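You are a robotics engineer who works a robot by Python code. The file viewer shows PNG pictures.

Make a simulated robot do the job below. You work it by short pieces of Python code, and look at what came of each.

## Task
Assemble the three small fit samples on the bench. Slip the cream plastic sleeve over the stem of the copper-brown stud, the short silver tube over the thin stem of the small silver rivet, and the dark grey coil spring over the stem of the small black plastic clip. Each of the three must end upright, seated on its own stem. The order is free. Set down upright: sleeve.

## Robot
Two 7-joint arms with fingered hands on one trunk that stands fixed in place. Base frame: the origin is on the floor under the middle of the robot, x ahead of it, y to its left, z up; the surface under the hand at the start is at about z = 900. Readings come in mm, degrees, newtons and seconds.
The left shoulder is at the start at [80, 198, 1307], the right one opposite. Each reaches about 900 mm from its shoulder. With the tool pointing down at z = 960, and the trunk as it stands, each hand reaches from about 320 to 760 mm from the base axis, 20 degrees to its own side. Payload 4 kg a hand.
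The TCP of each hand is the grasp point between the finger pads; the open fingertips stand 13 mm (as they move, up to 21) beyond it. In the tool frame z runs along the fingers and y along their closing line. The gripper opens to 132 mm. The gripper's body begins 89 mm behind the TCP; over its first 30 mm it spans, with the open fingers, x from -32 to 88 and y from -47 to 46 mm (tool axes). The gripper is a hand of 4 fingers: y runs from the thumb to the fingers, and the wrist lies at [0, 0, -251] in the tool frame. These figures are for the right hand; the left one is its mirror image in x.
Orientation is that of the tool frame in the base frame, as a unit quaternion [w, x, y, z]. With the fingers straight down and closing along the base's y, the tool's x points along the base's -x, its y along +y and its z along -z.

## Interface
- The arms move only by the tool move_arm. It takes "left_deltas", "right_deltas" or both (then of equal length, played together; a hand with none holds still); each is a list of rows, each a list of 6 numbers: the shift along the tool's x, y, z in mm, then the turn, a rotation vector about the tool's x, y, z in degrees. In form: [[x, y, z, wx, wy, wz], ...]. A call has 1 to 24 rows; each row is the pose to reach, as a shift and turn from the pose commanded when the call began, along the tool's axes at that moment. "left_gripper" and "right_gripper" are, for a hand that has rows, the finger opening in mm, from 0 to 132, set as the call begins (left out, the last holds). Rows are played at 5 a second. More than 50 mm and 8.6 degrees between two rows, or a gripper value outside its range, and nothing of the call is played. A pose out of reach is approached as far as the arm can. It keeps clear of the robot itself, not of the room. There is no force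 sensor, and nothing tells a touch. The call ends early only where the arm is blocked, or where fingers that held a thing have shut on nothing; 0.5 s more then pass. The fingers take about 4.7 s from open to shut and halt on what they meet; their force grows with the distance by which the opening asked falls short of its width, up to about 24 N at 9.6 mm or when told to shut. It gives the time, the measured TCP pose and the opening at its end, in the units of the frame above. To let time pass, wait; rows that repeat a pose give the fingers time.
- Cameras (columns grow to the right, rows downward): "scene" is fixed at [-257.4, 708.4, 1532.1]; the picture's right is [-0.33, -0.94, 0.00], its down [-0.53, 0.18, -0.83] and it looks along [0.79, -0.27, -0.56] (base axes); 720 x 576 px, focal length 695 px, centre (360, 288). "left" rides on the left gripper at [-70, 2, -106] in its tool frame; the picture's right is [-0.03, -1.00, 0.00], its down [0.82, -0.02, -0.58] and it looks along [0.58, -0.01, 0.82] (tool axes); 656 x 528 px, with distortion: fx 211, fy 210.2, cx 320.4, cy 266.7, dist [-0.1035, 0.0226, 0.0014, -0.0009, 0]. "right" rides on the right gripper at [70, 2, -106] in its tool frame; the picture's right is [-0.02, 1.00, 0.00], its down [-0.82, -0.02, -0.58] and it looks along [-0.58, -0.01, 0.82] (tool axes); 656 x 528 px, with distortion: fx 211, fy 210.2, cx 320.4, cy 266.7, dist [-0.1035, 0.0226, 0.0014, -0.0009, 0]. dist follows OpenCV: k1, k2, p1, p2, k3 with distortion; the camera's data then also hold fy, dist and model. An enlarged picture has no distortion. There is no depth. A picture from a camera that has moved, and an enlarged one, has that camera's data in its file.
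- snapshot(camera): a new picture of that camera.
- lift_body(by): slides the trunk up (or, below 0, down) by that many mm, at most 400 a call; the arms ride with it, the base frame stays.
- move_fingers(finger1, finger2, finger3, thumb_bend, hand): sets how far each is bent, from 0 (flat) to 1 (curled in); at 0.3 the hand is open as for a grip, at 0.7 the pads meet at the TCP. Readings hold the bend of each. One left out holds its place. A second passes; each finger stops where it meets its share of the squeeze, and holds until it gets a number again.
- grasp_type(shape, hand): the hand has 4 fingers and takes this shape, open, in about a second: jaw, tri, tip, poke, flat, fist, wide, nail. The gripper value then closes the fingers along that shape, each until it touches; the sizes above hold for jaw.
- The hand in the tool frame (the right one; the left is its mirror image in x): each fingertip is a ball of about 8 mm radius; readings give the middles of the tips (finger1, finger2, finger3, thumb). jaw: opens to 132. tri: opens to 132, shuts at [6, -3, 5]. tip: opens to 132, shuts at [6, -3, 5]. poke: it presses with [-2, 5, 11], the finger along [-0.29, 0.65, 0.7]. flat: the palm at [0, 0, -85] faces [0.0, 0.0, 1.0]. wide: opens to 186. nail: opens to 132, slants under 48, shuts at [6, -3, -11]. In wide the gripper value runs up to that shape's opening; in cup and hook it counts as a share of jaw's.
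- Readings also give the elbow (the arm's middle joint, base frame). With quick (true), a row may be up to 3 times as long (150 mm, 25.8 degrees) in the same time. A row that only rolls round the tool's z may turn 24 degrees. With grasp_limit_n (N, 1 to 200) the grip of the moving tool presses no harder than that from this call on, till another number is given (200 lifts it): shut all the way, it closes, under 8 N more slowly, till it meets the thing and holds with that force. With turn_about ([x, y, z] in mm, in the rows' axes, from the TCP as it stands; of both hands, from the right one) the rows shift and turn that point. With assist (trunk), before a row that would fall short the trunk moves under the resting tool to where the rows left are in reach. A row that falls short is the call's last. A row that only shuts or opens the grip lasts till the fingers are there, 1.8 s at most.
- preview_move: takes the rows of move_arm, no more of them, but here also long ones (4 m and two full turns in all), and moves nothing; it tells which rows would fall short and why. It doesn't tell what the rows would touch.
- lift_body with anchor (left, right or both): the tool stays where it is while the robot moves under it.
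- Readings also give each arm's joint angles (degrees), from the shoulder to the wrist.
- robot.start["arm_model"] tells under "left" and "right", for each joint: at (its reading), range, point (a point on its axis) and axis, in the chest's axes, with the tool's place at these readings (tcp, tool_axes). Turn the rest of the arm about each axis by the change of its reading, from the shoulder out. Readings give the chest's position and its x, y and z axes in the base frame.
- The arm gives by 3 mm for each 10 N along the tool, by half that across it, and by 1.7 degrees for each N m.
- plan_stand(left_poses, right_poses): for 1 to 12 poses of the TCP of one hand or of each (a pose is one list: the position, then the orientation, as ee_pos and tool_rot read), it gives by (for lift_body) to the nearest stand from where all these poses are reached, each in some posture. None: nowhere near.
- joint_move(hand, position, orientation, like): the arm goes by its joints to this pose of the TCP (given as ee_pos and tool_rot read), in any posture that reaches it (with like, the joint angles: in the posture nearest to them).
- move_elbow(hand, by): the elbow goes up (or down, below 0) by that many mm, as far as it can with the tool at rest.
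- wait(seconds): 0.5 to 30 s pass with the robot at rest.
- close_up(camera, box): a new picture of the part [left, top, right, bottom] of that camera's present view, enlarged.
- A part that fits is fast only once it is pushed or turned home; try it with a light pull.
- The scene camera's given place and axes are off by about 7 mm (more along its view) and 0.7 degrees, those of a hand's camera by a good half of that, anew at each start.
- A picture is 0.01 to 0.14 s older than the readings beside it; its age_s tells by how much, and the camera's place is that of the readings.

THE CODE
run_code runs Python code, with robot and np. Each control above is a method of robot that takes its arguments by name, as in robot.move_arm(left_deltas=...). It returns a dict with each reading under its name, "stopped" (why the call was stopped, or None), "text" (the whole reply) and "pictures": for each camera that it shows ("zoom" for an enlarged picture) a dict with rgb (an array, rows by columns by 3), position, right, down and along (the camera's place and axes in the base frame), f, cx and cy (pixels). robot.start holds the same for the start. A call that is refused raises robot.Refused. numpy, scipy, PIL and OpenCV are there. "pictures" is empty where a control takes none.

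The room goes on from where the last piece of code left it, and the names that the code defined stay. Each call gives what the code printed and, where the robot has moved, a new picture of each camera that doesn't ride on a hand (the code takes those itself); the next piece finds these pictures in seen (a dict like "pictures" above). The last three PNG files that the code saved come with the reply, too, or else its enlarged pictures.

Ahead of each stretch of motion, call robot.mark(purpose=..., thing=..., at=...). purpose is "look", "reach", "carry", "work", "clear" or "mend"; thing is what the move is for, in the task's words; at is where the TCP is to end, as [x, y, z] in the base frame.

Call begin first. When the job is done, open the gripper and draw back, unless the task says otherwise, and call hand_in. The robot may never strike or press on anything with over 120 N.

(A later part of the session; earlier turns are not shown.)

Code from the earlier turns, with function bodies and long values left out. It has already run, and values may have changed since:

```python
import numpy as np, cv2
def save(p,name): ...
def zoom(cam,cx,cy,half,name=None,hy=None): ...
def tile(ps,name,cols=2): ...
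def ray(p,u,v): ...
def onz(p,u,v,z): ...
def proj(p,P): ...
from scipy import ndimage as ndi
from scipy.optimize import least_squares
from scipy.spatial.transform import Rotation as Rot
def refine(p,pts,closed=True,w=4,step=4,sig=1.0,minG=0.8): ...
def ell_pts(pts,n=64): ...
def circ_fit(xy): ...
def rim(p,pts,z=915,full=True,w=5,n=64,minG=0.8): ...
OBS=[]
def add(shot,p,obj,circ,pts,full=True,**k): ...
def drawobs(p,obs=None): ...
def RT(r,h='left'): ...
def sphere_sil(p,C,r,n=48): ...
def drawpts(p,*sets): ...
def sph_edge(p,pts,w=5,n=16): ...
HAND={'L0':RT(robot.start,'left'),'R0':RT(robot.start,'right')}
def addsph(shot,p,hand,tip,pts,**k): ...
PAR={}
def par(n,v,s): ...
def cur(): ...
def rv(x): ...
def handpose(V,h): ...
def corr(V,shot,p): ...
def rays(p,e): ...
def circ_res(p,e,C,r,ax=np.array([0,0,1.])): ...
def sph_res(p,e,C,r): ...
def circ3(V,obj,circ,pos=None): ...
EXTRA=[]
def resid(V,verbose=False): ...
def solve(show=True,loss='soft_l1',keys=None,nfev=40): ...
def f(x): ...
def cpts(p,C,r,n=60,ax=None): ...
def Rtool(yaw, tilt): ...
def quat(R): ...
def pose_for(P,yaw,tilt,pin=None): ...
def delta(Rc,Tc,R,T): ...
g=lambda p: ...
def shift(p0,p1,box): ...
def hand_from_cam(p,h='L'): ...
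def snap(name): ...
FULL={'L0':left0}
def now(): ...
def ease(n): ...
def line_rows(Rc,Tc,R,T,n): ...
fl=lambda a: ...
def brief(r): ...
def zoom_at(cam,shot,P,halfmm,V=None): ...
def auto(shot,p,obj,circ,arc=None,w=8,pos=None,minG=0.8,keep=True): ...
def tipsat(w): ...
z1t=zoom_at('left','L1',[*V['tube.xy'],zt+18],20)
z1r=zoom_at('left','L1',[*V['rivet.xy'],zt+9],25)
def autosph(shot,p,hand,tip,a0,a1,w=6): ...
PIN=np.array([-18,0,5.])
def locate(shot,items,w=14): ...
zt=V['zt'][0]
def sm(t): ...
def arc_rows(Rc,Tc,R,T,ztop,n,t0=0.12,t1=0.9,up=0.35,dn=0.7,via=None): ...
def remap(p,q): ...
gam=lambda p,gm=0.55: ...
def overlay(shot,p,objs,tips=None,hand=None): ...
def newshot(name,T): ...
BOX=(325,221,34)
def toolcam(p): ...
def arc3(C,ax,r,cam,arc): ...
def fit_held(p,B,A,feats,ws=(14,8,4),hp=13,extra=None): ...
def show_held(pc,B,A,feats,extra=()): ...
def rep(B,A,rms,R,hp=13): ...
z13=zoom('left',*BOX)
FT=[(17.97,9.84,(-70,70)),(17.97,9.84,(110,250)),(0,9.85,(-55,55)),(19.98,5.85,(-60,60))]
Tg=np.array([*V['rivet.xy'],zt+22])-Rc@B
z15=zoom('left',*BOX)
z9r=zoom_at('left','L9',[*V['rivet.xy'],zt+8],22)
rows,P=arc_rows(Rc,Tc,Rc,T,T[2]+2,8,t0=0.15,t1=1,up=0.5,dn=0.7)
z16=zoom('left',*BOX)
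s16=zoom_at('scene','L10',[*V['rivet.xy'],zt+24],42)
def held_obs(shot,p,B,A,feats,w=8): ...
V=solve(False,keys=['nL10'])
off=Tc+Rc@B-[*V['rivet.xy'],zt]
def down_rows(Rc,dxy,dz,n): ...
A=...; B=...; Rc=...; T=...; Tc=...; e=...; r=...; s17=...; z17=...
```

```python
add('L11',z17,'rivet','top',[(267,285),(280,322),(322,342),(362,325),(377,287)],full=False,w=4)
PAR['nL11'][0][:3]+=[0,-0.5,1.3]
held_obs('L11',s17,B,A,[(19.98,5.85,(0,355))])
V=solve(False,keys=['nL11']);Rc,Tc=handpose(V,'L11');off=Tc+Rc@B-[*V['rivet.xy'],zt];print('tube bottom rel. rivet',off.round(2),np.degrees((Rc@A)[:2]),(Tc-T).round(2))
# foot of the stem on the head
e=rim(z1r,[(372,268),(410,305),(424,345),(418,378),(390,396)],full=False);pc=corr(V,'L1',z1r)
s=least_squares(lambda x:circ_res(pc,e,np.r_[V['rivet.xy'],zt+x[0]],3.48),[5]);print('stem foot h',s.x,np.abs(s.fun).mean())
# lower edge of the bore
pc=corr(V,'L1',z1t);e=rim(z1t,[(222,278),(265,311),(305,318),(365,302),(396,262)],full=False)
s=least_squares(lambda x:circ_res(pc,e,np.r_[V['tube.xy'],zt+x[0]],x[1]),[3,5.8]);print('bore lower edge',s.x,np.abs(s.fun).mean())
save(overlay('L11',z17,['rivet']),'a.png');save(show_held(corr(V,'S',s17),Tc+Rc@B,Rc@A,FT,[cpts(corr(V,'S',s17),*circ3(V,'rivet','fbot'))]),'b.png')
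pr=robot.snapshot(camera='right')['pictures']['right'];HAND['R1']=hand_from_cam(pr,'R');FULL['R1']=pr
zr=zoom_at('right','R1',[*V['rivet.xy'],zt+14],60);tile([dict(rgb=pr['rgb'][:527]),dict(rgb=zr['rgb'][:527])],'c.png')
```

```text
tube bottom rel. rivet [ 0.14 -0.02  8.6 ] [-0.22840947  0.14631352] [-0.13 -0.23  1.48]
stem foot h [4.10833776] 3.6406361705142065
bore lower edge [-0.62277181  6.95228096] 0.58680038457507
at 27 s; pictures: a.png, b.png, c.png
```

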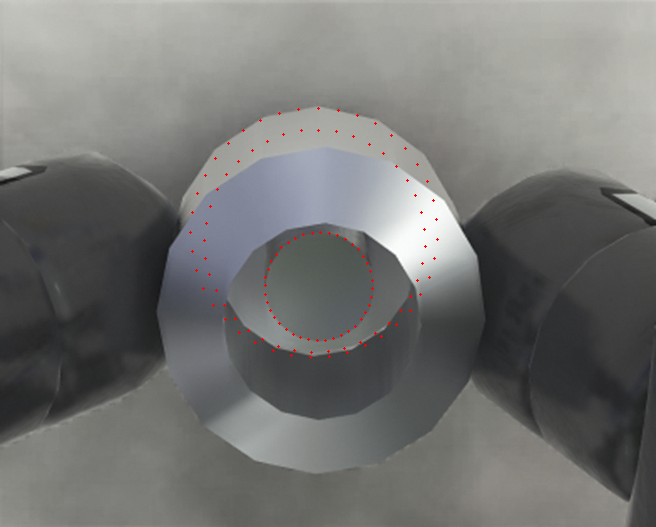

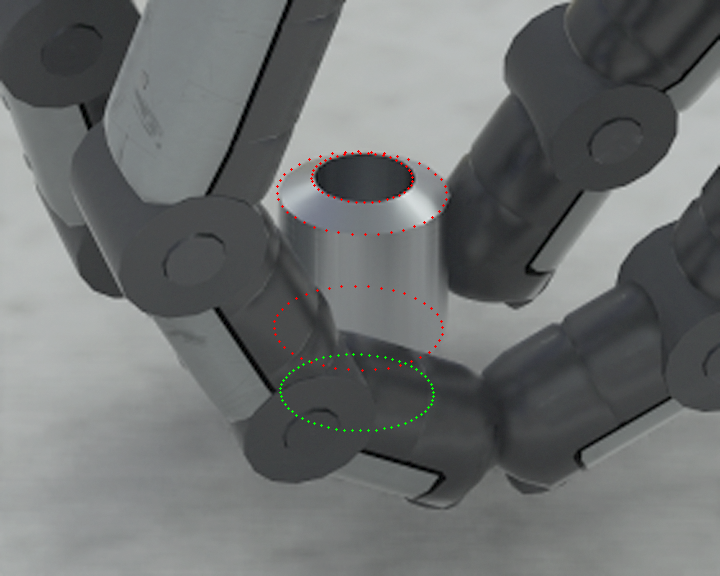

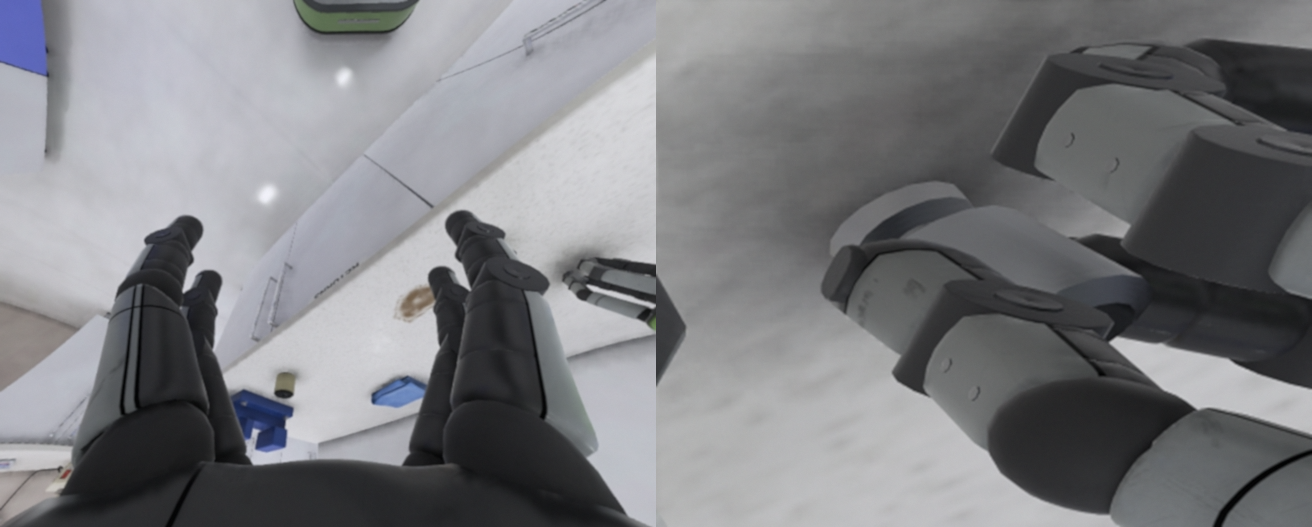

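```python
RB=(578,270,14)
zr0=zoom('right',*RB)
robot.mark(purpose='work',thing='short silver tube',at=fl(Tc+[0,0,15]))
r=robot.move_fingers(finger1=0.615,thumb_bend=0.622,hand='left');brief(r)
z18=zoom('left',*BOX);zr1=zoom('right',*RB);s18=zoom_at('scene','L10',[*V['rivet.xy'],zt+14],42)
B,A,e=fit_held(z18,B,A,FT);rep(B,A,e,Rc)
print(shift(s17,s18,(300,150,430,230)))
tile([zr0,zr1],'a.png');tile([s17,s18],'b.png');save(z18,'c.png')
```

```text
time: 28.1
left_ee_pos: [738.3, 309.4, 919.0]
left_tool_rot: [0.103, -0.001, 0.995, 0.001]
left_gripper_width: 26.6
left_shape: fingers
left_bend: [0.62, 0.72, 0.72, 0.63]
left_fingertips: [[-18.6, 20.5, 5.6], [18.2, 6.2, -0.9], [18.1, -6.8, -0.9], [-18.1, -21.2, 4.7]]
left_joint angles: [10.4, 57.0, 4.5, 34.5, 150.7, 101.5, -131.8]
left_elbow: [382.6, 250.7, 1170.8]
trunk travel left (down, up): [-717.0, 123.0]
chest position: [5.1, 1.5, 1310.7] 
stopped: None
grip pt (tool) [-18.99   0.81   1.85] bottom [-16.32   0.78  14.57] lean xy deg [-0.19  0.02] rms 0.88
(2, 0, 0.997380256652832)
at 28 s; pictures: scene, a.png, b.png, c.png
```

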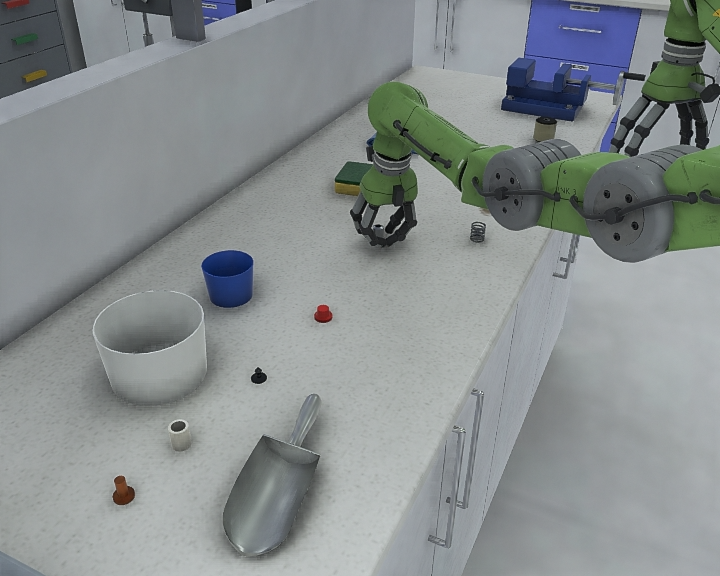

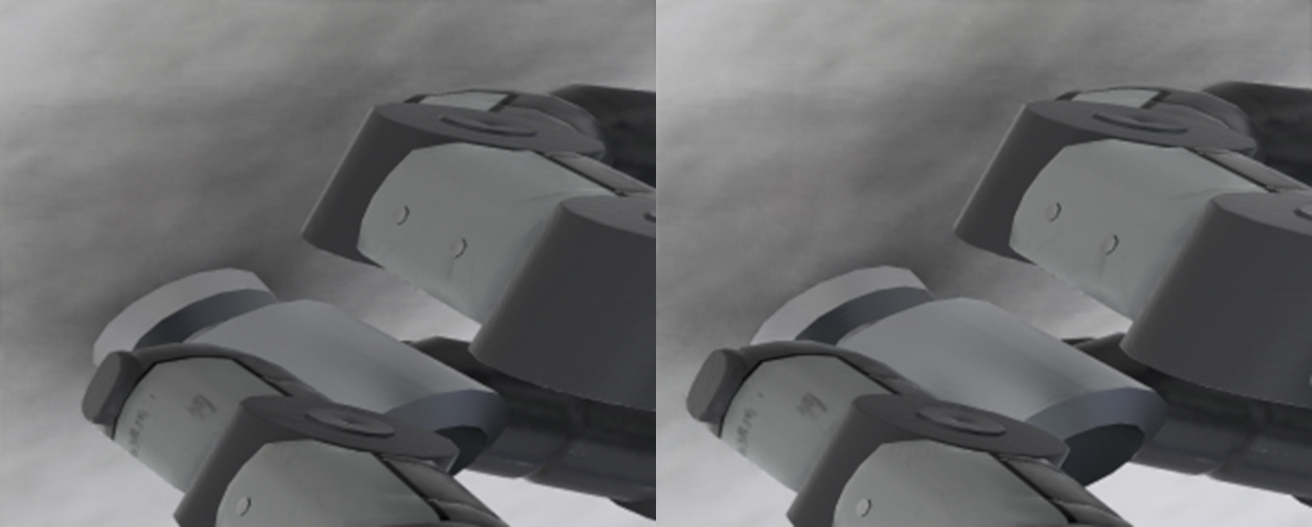

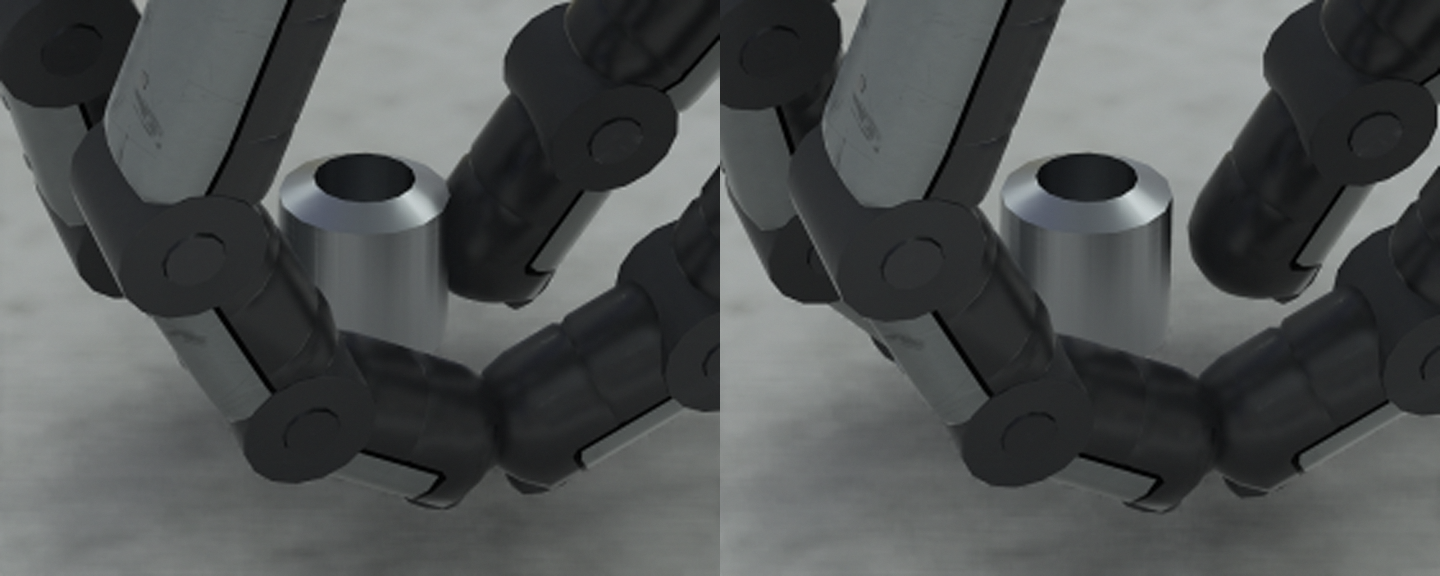

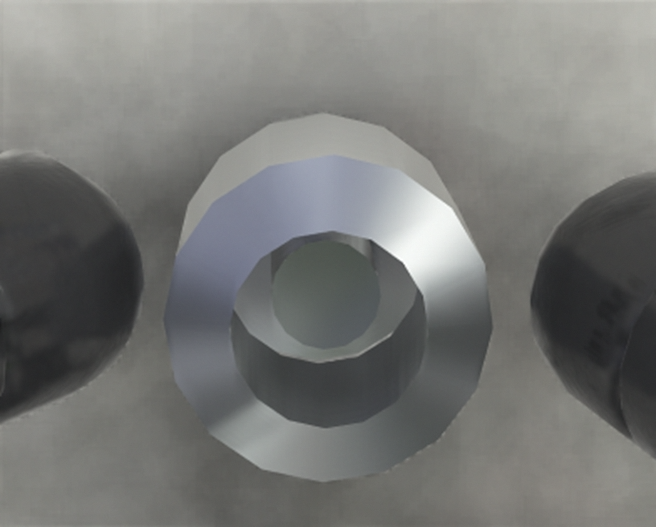

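```python
tube_w=np.array([*V['rivet.xy'],zt+8.6])+[0.1,-0.25,0]
Tc=tube_w-Rc@B;print(Tc,(Tc+Rc@PIN-[*V['rivet.xy'],zt]))
NAIL=np.array([-17,0,15.5])
T=tube_w+[0,0,20+3]-Rc@NAIL
rows,P=arc_rows(Rc,Tc,Rc,T,T[2],5,t0=0.4,t1=1,up=1,dn=0.7)
r=robot.move_arm(left_deltas=rows,grasp_limit_n=200)
r=robot.move_fingers(finger1=0.698,thumb_bend=0.698,hand='left');brief(r)
Tc=T.copy()
z19=zoom('left',*BOX);RB=(580,270,18);zr2=zoom('right',*RB);s19=zoom_at('scene','L10',[*V['rivet.xy'],zt+14],42)
save(gam(z19),'a.png');save(gam(zr2),'b.png');save(gam(s19),'c.png')
```

```text
[737.57236466 308.18434711 920.68143167] [-0.24920333 -1.0514528  18.30939393]
time: 30.6
left_ee_pos: [738.9, 309.5, 942.9]
left_tool_rot: [0.103, -0.001, 0.995, 0.001]
left_gripper_width: 4.9
left_shape: fingers
left_bend: [0.69, 0.73, 0.73, 0.69]
left_fingertips: [[-17.5, 9.5, 4.8], [18.2, 5.5, -1.6], [18.3, -4.4, -0.4], [-18.2, -10.2, 5.0]]
left_joint angles: [10.5, 55.9, 7.8, 36.1, 148.4, 106.5, -134.1]
left_elbow: [380.9, 251.9, 1174.5]
trunk travel left (down, up): [-717.0, 123.0]
chest position: [5.2, 1.6, 1310.7] 
stopped: None
at 31 s; pictures: scene, a.png, b.png, c.png
```

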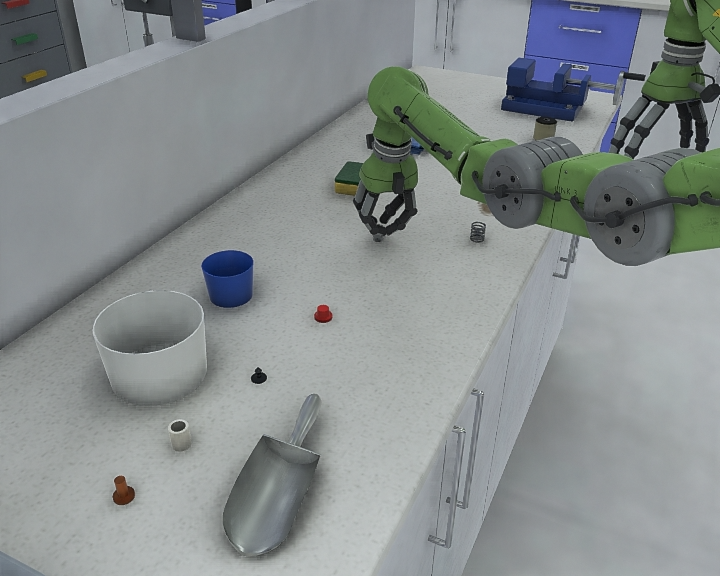

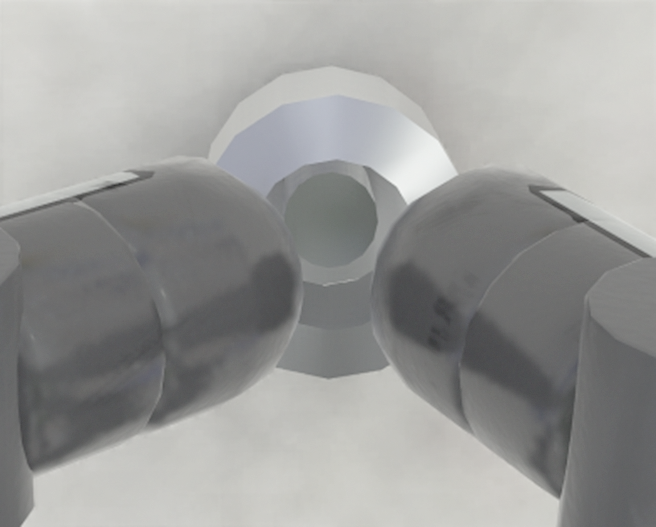

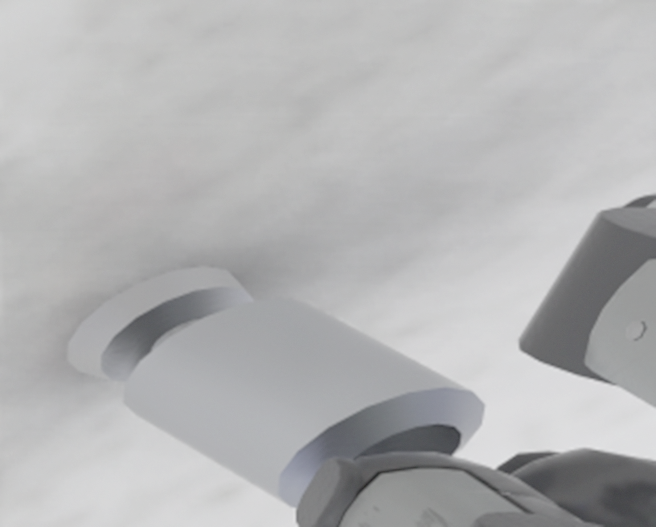

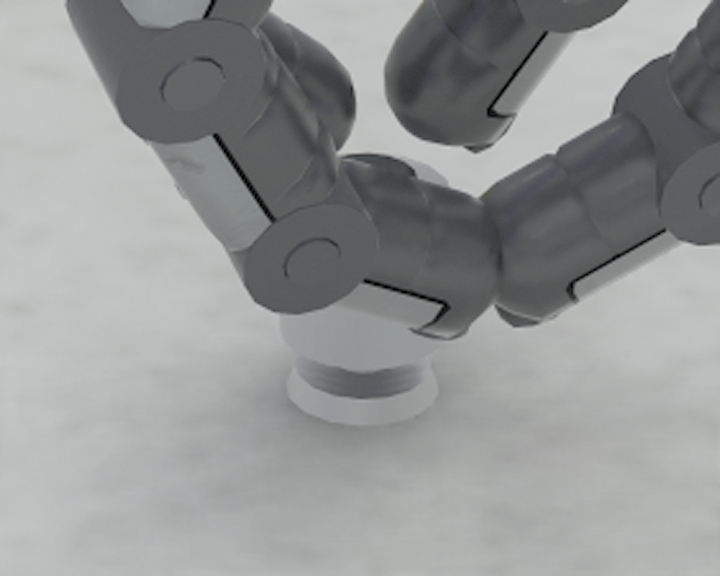

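```python
T=Tc+[0.5,0,-10]
robot.mark(purpose='work',thing='short silver tube',at=fl(T))
r=robot.move_arm(left_deltas=line_rows(Rc,Tc,Rc,T,6));brief(r)
Tc=T.copy()
z20=zoom('left',*BOX);zr3=zoom('right',*RB);s20=zoom_at('scene','L10',[*V['rivet.xy'],zt+14],42)
save(gam(z20,.8),'a.png');tile([zr2,zr3],'b.png');tile([s19,s20],'c.png')
```

```text
time: 32.3
left_ee_pos: [738.8, 311.7, 938.0]
left_tool_rot: [0.108, -0.001, 0.994, 0.003]
left_gripper_width: 3.4
left_shape: fingers
left_bend: [0.7, 0.73, 0.73, 0.69]
left_fingertips: [[-18.0, 7.8, 5.1], [18.2, 5.5, -1.6], [18.3, -4.4, -0.4], [-18.2, -10.2, 5.0]]
left_joint angles: [10.5, 56.2, 6.9, 35.8, 149.1, 104.5, -133.2]
left_elbow: [379.3, 257.0, 1172.0]
left joints allow a turn about the tool's z of: [40.0, -300.0]
trunk travel left (down, up): [-717.0, 123.0]
chest position: [2.2, 1.2, 1311.6] 
stopped: None
at 33 s; pictures: scene, a.png, b.png, c.png
```

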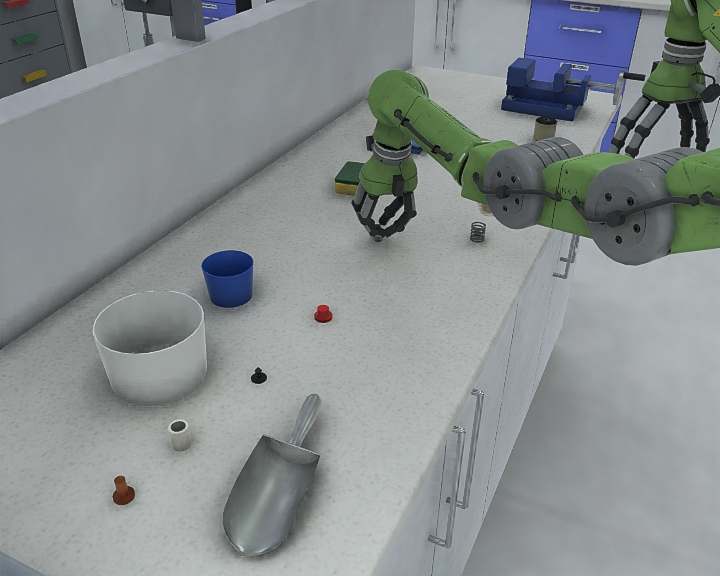

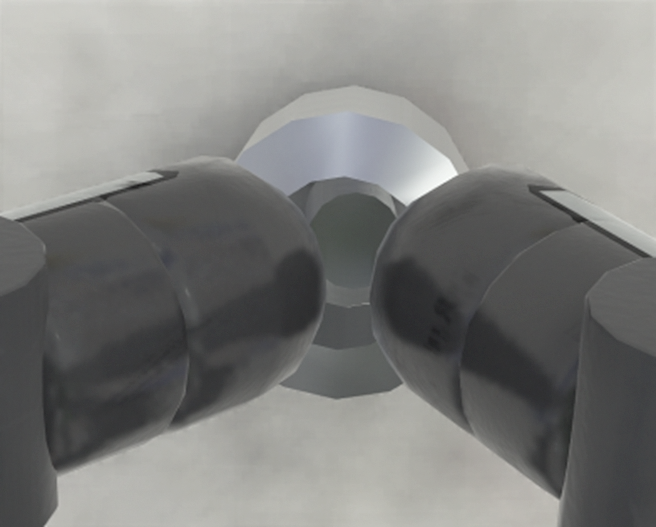

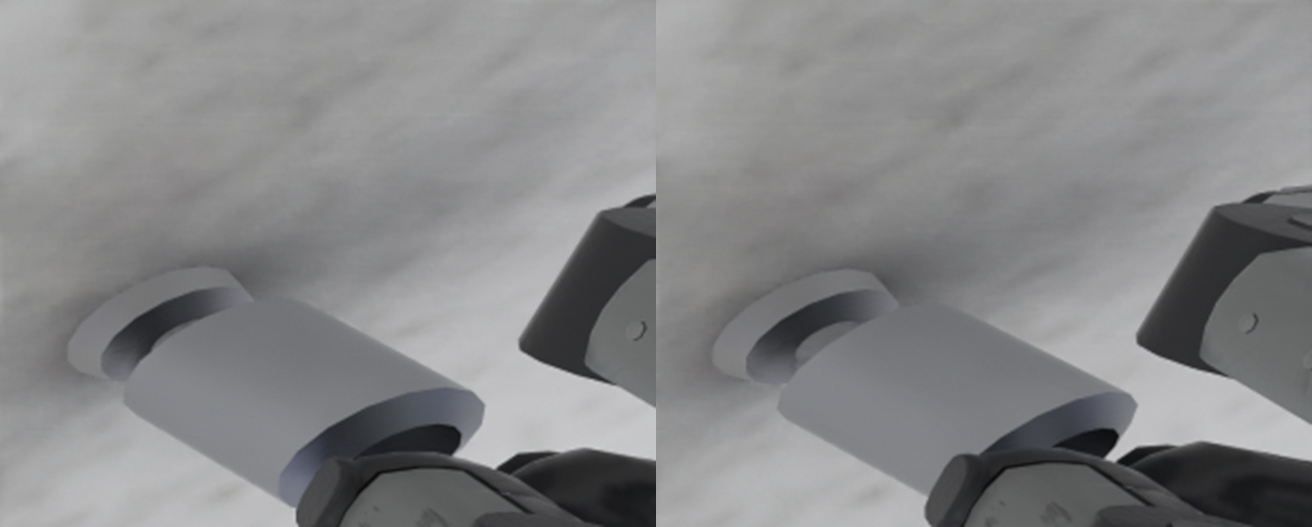

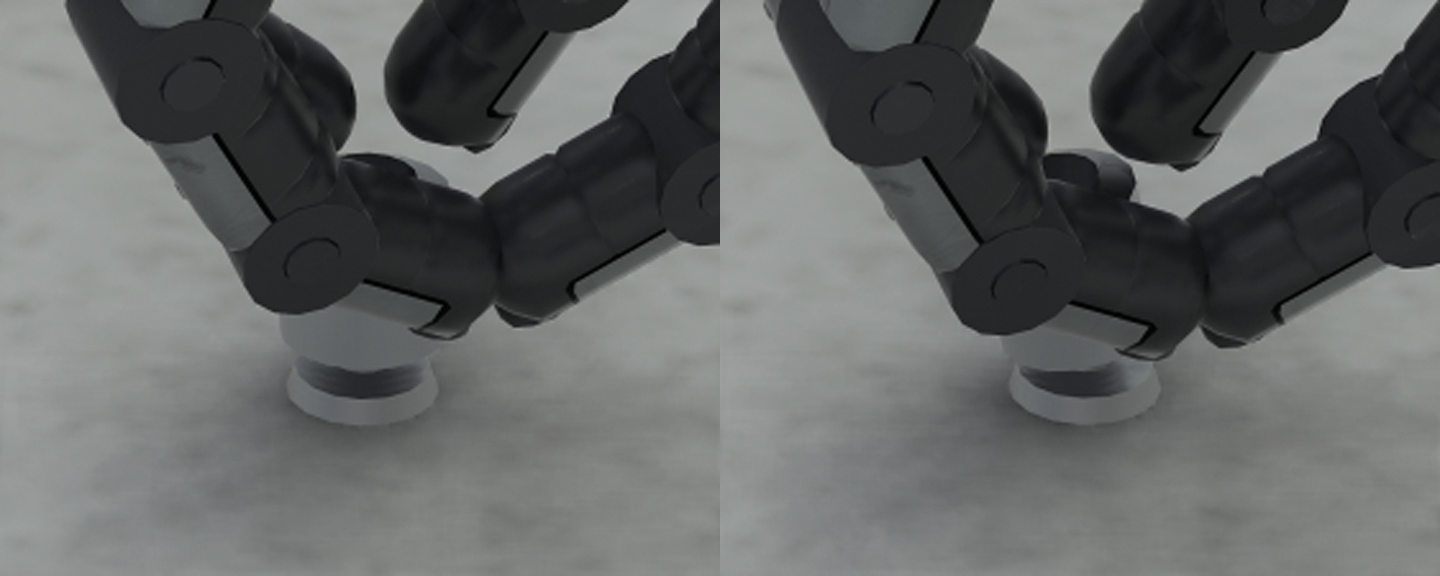

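```python
print(r['text'])
snap('L12');par('nL12',[0]*6,[3,3,3,.12,.12,.12])
pr=robot.snapshot(camera='right')['pictures']['right'];HAND['R2']=hand_from_cam(pr,'R');FULL['R2']=pr;par('nR2',[0]*6,[3,3,3,.12,.12,.12])
s21=zoom_at('scene','L10',[*V['rivet.xy'],zt+14],25)
zr4=zoom('right',577,275,14)
save(gam(s21,.7),'a.png');save(gam(zr4,.8),'b.png');z21=zoom('left',327,218,22);save(gam(z21,.7),'c.png')
```

```text
time: 32.3
left_ee_pos: [738.8, 311.7, 938.0]
left_tool_rot: [0.108, -0.001, 0.994, 0.003]
left_gripper_width: 3.4
left_shape: fingers
left_bend: [0.7, 0.73, 0.73, 0.69]
left_fingertips: [[-18.0, 7.8, 5.1], [18.2, 5.5, -1.6], [18.3, -4.4, -0.4], [-18.2, -10.2, 5.0]]
left_joint angles: [10.5, 56.2, 6.9, 35.8, 149.1, 104.5, -133.2]
left_elbow: [379.3, 257.0, 1172.0]
right_ee_pos: [606.4, -131.1, 1075.2]
right_tool_rot: [0.0, 0.0, 1.0, 0.001]
right_gripper_width: 132.0
right_shape: jaw
right_bend: [0.3, 0.3, 0.3, 0.3]
right_fingertips: [[18.3, 74.1, 5.2], [-17.9, 73.6, 4.4], [-18.5, -73.6, 5.2], [18.7, -73.4, 4.1]]
right_joint angles: [-7.2, 27.8, 72.3, 15.5, 113.4, 155.5, 30.6]
right_elbow: [316.9, -165.9, 1227.6]
left joints allow a turn about the tool's z of: [40.0, -300.0]
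trunk travel left (down, up): [-717.0, 123.0]
chest position: [2.2, 1.2, 1311.6]
chest axes: [[1.0, 0.0002, -0.0018], [-0.0002, 1.0, -0.0003], [0.0018, 0.0003, 1.0]]
at 33 s; pictures: a.png, b.png, c.png
```

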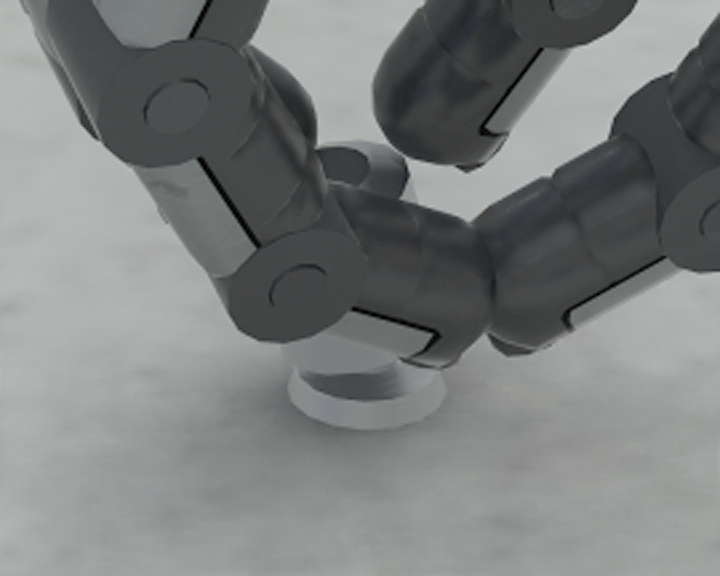

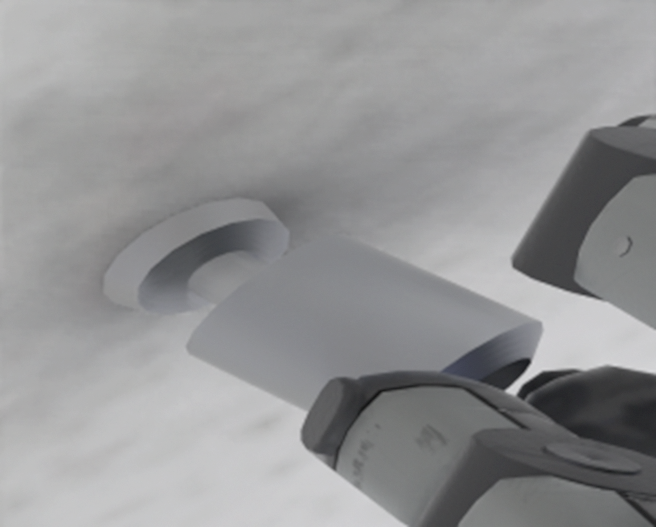

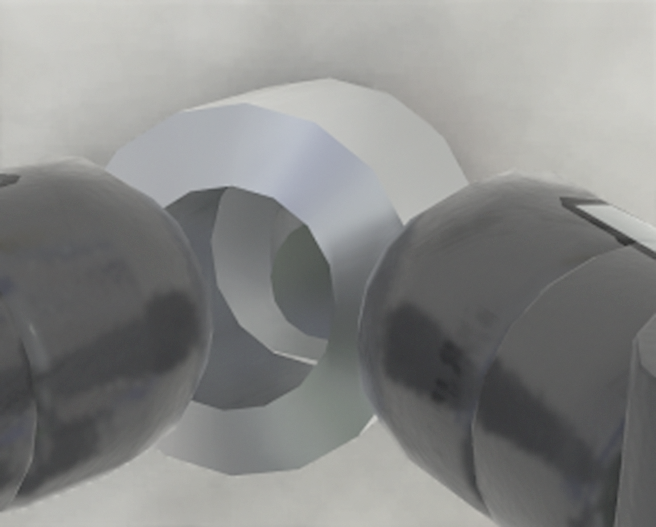

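```python
T=Tc+[-0.5,0,14]
d=fl(np.r_[Rc.T@(T-Tc),0,0,0])
r=robot.move_arm(left_deltas=[d]);brief(r)
Tc=T.copy()
s22=zoom_at('scene','L10',[*V['rivet.xy'],zt+14],42)
zr5=zoom('right',577,275,14);z22=zoom('left',*BOX)
save(gam(s22,.7),'a.png');save(gam(zr5,.8),'b.png');save(gam(z22,.7),'c.png')
```

```text
time: 33.4
left_ee_pos: [738.7, 309.9, 944.5]
left_tool_rot: [0.103, -0.001, 0.995, 0.001]
left_gripper_width: 0.6
left_shape: fingers
left_bend: [0.71, 0.73, 0.73, 0.68]
left_fingertips: [[-17.3, 5.1, 5.1], [18.2, 5.5, -1.6], [18.3, -4.4, -0.4], [-18.2, -10.2, 5.0]]
left_joint angles: [10.5, 55.7, 8.3, 36.2, 148.0, 107.2, -134.3]
left_elbow: [382.7, 253.2, 1178.9]
left joints allow a turn about the tool's z of: [40.0, -300.0]
trunk travel left (down, up): [-717.0, 123.0]
chest position: [6.1, -0.0, 1312.0] 
stopped: None
at 33 s; pictures: scene, a.png, b.png, c.png
```

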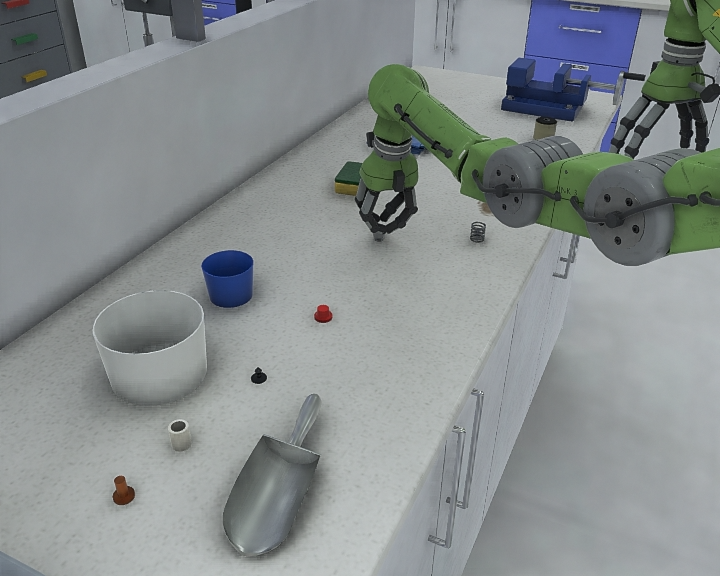

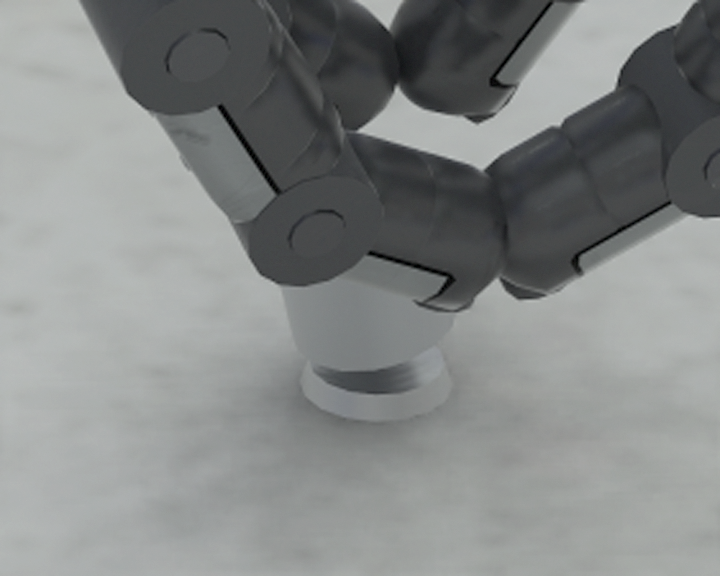

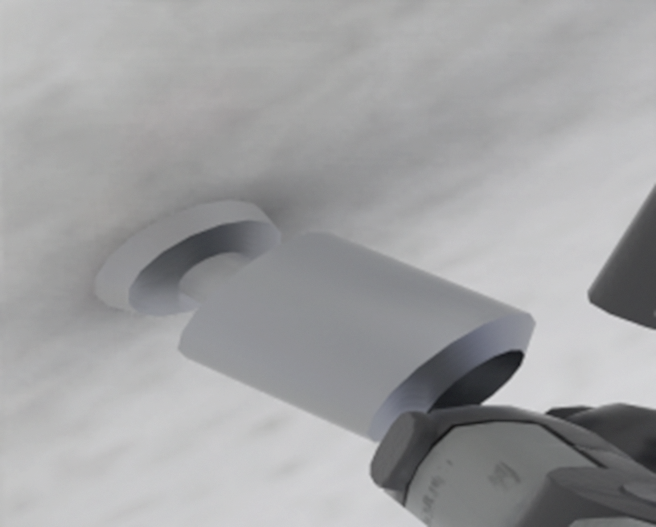

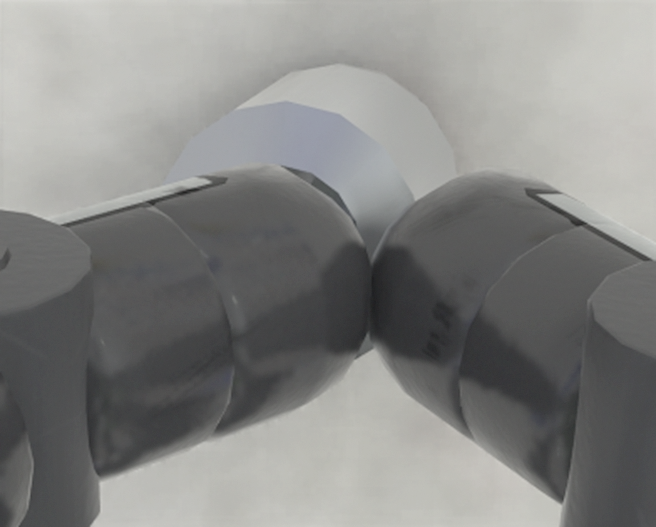

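```python
robot.mark(purpose='mend',thing='short silver tube',at=fl(Tc-[0,0,22]))
r=robot.move_fingers(finger1=0.605,thumb_bend=0.605,hand='left');brief(r)
newshot('L13',Tc)
s23=zoom_at('scene','L10',[*V['rivet.xy'],zt+14],42)
pr=robot.snapshot(camera='right')['pictures']['right'];HAND['R2']=hand_from_cam(pr,'R');FULL['R2']=pr
zr6=zoom('right',577,275,14);z23=zoom('left',*BOX)
save(gam(s23,.7),'a.png');save(gam(zr6,.8),'b.png');save(gam(z23,.9),'c.png')
```

```text
time: 34.5
left_ee_pos: [737.9, 309.2, 945.2]
left_tool_rot: [0.103, -0.001, 0.995, 0.001]
left_gripper_width: 33.8
left_shape: fingers
left_bend: [0.6, 0.73, 0.73, 0.6]
left_fingertips: [[-17.6, 24.1, 5.3], [18.2, 5.5, -1.6], [18.3, -4.4, -0.4], [-18.1, -25.0, 4.8]]
left_joint angles: [10.5, 55.5, 8.5, 36.4, 147.9, 107.4, -134.5]
left_elbow: [379.3, 252.4, 1173.7]
trunk travel left (down, up): [-717.0, 123.0]
chest position: [5.8, 0.1, 1312.0] 
stopped: None
at 34 s; pictures: scene, a.png, b.png, c.png
```

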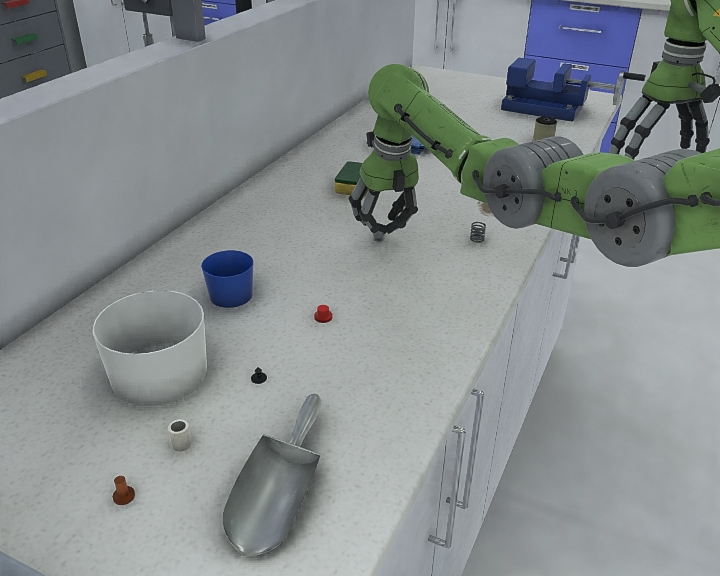

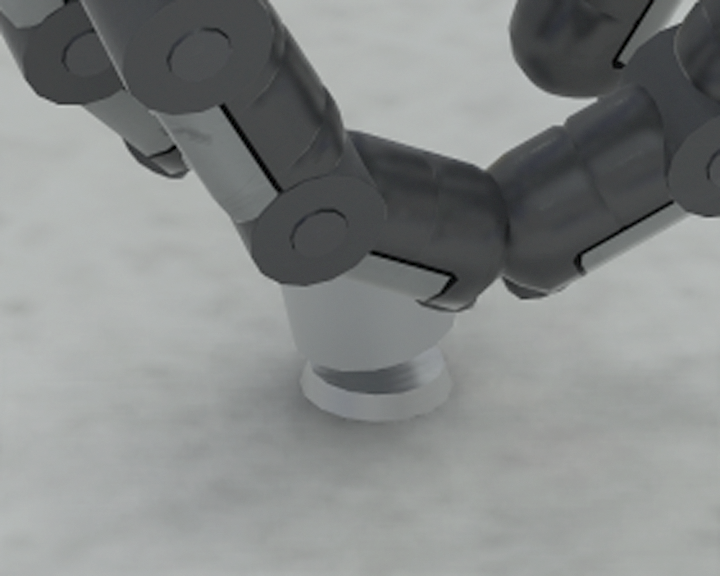

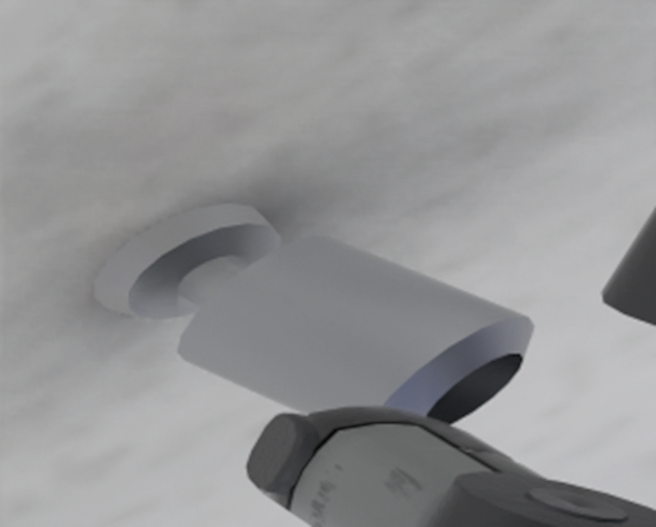

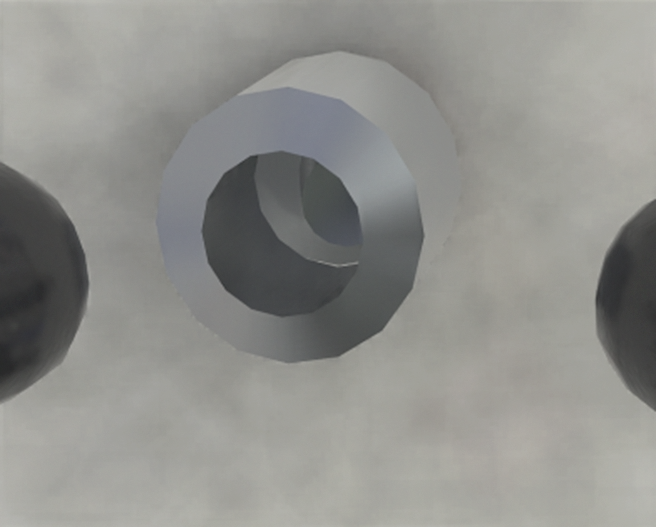

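```python
Rc,Tc=handpose(cur(),'L13')
pc=toolcam(z23)
# first guess from the hole centre and the lean
A=Rc.T@rv([-13,0,0])@[0,0,1.];o,d=ray(pc,282,234);top=o+d*(2*5.85*pc['f']/160)/(d@pc['along']);B=top-19.98*A
FT2=[(17.97,9.84,(0,355)),(0,9.85,(-60,60)),(19.98,5.85,(0,355))]
B,A,e=fit_held(z23,B,A,FT2,ws=(14,10,6,4));rep(B,A,e,Rc)
par('rivet2.xy',V['rivet.xy']+[2,-2],100)
add('S',s23,'rivet','fbot',[(303,395),(330,414),(375,421),(425,413),(450,392)],full=False,w=4);OBS[-1]['pos']='rivet2'
add('L13',z23,'rivet','top',[(302,185),(302,210),(315,234),(345,246)],full=False,w=4);OBS[-1]['pos']='rivet2'
addsph('S',s23,'L13',tipsat(33.3)[3],[(513,12),(512,50),(530,82),(570,98)])
V=solve(False,keys=['nL13','rivet2.xy'])
held_obs('L13',s23,B,A,[(0,9.85,(-55,55))],w=10)
V=solve(False,keys=['nL13','rivet2.xy']);Rc,Tc=handpose(V,'L13')
print(V['rivet2.xy']-V['rivet.xy'],'tube bottom',(Tc+Rc@B-[*V['rivet2.xy'],zt]).round(2),Tc)
save(show_held(toolcam(z23),B,A,FT2,[cpts(corr(V,'L13',z23),*circ3(V,'rivet','top','rivet2'))]),'a.png')
save(show_held(corr(V,'S',s23),Tc+Rc@B,Rc@A,FT,[cpts(corr(V,'S',s23),*circ3(V,'rivet','fbot','rivet2'))]),'b.png')
Aw=Rc@A;Bw=Tc+Rc@B
ax=np.cross([0,0,1.],Aw);Rt=Rot.from_rotvec(ax/np.linalg.norm(ax)*np.arcsin(np.linalg.norm(ax))).as_matrix()
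Rg=Rt@Rc;Tg=Bw+13*Aw-Rg@np.array([-18.2,0.4,5.8])
print(np.round(delta(Rc,Tc,Rg,Tg),2));print(robot.preview_move(left_deltas=line_rows(Rc,Tc,Rg,Tg,6))['text'])
```

```text
grip pt (tool) [-14.56   1.95  27.62] bottom [-12.48  -1.05  40.09] lean xy deg [-2.3  13.51] rms 0.76
[ 1.51837291 -2.85350022] tube bottom [-0.15  0.31  8.56] [737.4100242  307.92058059 946.48939551]
[ 3.85  1.93 22.52 13.3  -2.33 -2.77]
every row is in reach
left fingertips at the last pose, as now bent (base frame): [[758.0, 335.0, 916.0], [721.0, 316.0, 919.0], [721.0, 306.0, 921.0], [757.0, 288.0, 929.0]]
at 34 s; pictures: scene, a.png, b.png
```

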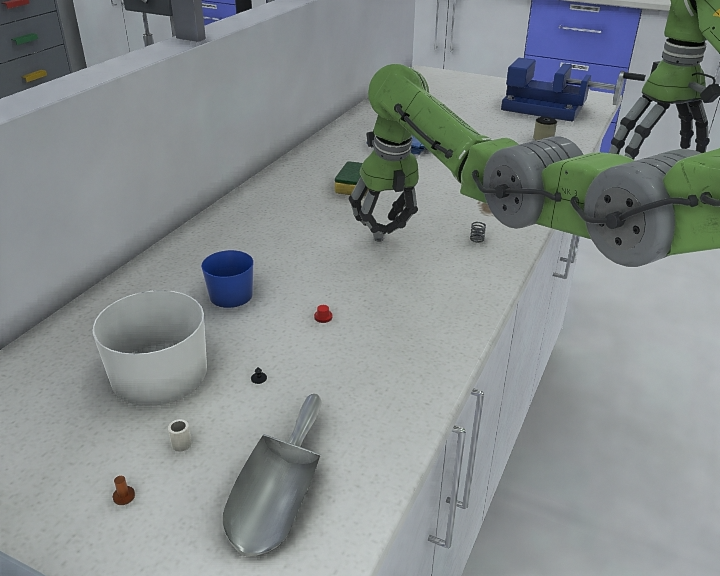

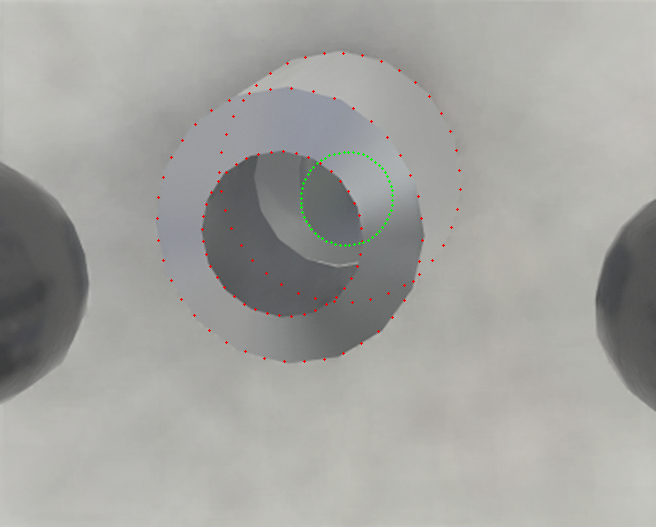

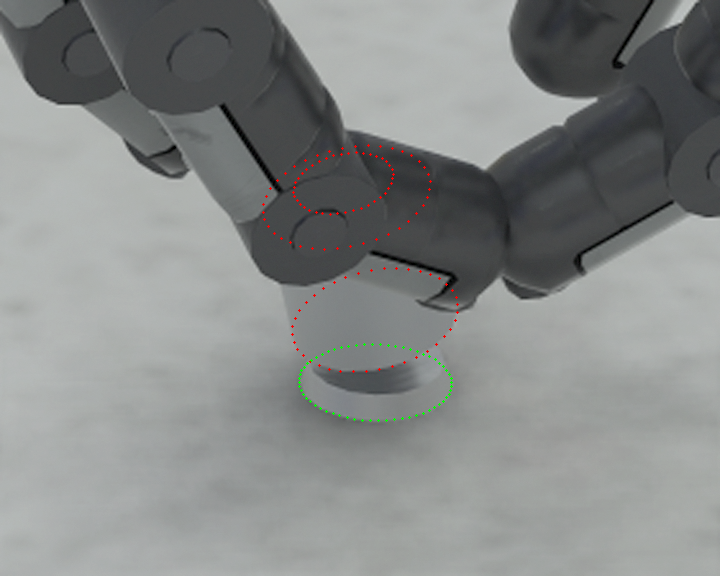

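```python
Tg=Bw+13*Aw-Rg@np.array([-18.2,-0.5,5.8])
robot.mark(purpose='mend',thing='short silver tube',at=fl(Tg))
Rup=Rc.copy()
r=robot.move_arm(left_deltas=line_rows(Rc,Tc,Rg,Tg,8));brief(r)
newshot('L14',Tg);z24=zoom('left',*BOX);s24=zoom_at('scene','L10',[*V['rivet.xy'],zt+14],42)
Rc,Tc=handpose(cur(),'L14');print(np.round(delta(Rc,Tc,Rg,Tg),2))
B,A,e=fit_held(z24,Rc.T@(Bw-Tc),Rc.T@Aw,FT,ws=(18,12,8,4));rep(B,A,e,Rc)
save(show_held(toolcam(z24),B,A,FT),'a.png');save(show_held(corr(V,'S',s24),Bw,Aw,FT),'b.png')
```

```text
time: 36.9
left_ee_pos: [737.6, 311.5, 925.4]
left_tool_rot: [0.122, -0.011, 0.986, -0.11]
left_gripper_width: 34.2
left_shape: fingers
left_bend: [0.6, 0.73, 0.73, 0.6]
left_fingertips: [[-17.6, 24.1, 5.3], [18.2, 5.5, -1.6], [18.3, -4.4, -0.4], [-18.1, -25.0, 4.8]]
left_joint angles: [15.8, 58.9, 1.9, 36.0, 163.1, 104.2, -136.8]
left_elbow: [375.9, 283.2, 1165.8]
left joints allow a turn about the tool's z of: [30.0, -300.0]
trunk travel left (down, up): [-717.0, 123.0]
chest position: [4.9, 1.4, 1303.8] 
stopped: None
[ 0.    0.    0.    0.92 -0.02 -0.3 ]
grip pt (tool) [-20.34  -0.15   1.81] bottom [-16.14  -0.54  14.11] lean xy deg [ 4.73 14.37] rms 1.74
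at 37 s; pictures: scene, a.png, b.png
```

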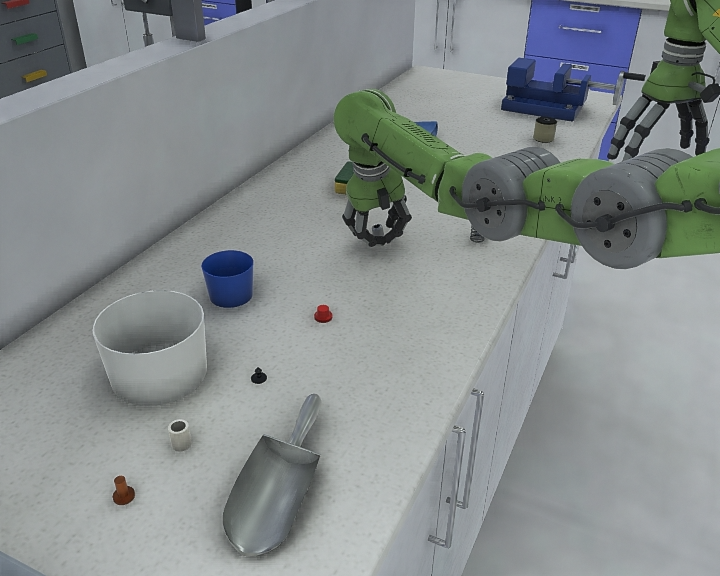

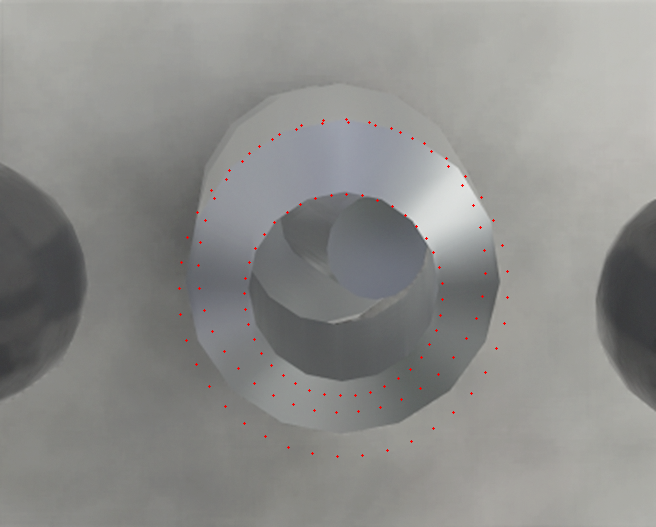

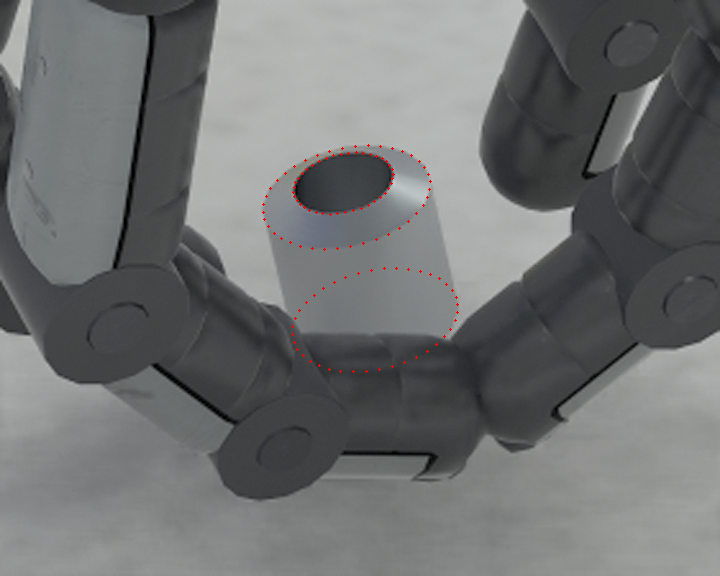

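```python
def coarse(pc,curves,rng=45):
    im=ndi.gaussian_filter(np.asarray(pc['rgb']).astype(float),(1.5,1.5,0));gy,gx=np.gradient(im,axis=(0,1))
    q=np.vstack(curves);t=np.vstack([np.gradient(c,axis=0) for c in curves]);t/=np.linalg.norm(t,axis=1)[:,None];best=(-1,0,0)
    H,W=im.shape[:2]
    for du in range(-rng,rng+1):
        for dv in range(-rng,rng+1):
            u=np.clip((q[:,0]+du).astype(int),0,W-1);v=np.clip((q[:,1]+dv).astype(int),0,H-1)
            s=np.sqrt(np.minimum(np.linalg.norm(gx[v,u]*t[:,1:2]-gy[v,u]*t[:,0:1],axis=1),8)).sum()
            if s>best[0]: best=(s,du,dv)
    return best[1:]
def fit_held2(p,B,A,feats,rng=45,**k):
    pc=toolcam(p);du,dv=coarse(pc,[proj(pc,arc3(B+h*A,A,r,pc['position'],arc)) for h,r,arc in feats],rng)
    dep=(B+15*A-pc['position'])@pc['along']
    return fit_held(p,B+(du*pc['right']+dv*pc['down'])*dep/pc['f'],A,feats,ws=(8,5,4),**k)
B,A,e=fit_held2(z24,Rc.T@(Bw-Tc),Rc.T@Aw,FT2);rep(B,A,e,Rc)
save(show_held(toolcam(z24),B,A,FT),'a.png')
```

```text
grip pt (tool) [-18.79  -0.17   8.67] bottom [-16.24  -0.08  21.42] lean xy deg [-2.79 12.36] rms 1.03
at 37 s; pictures: a.png
```

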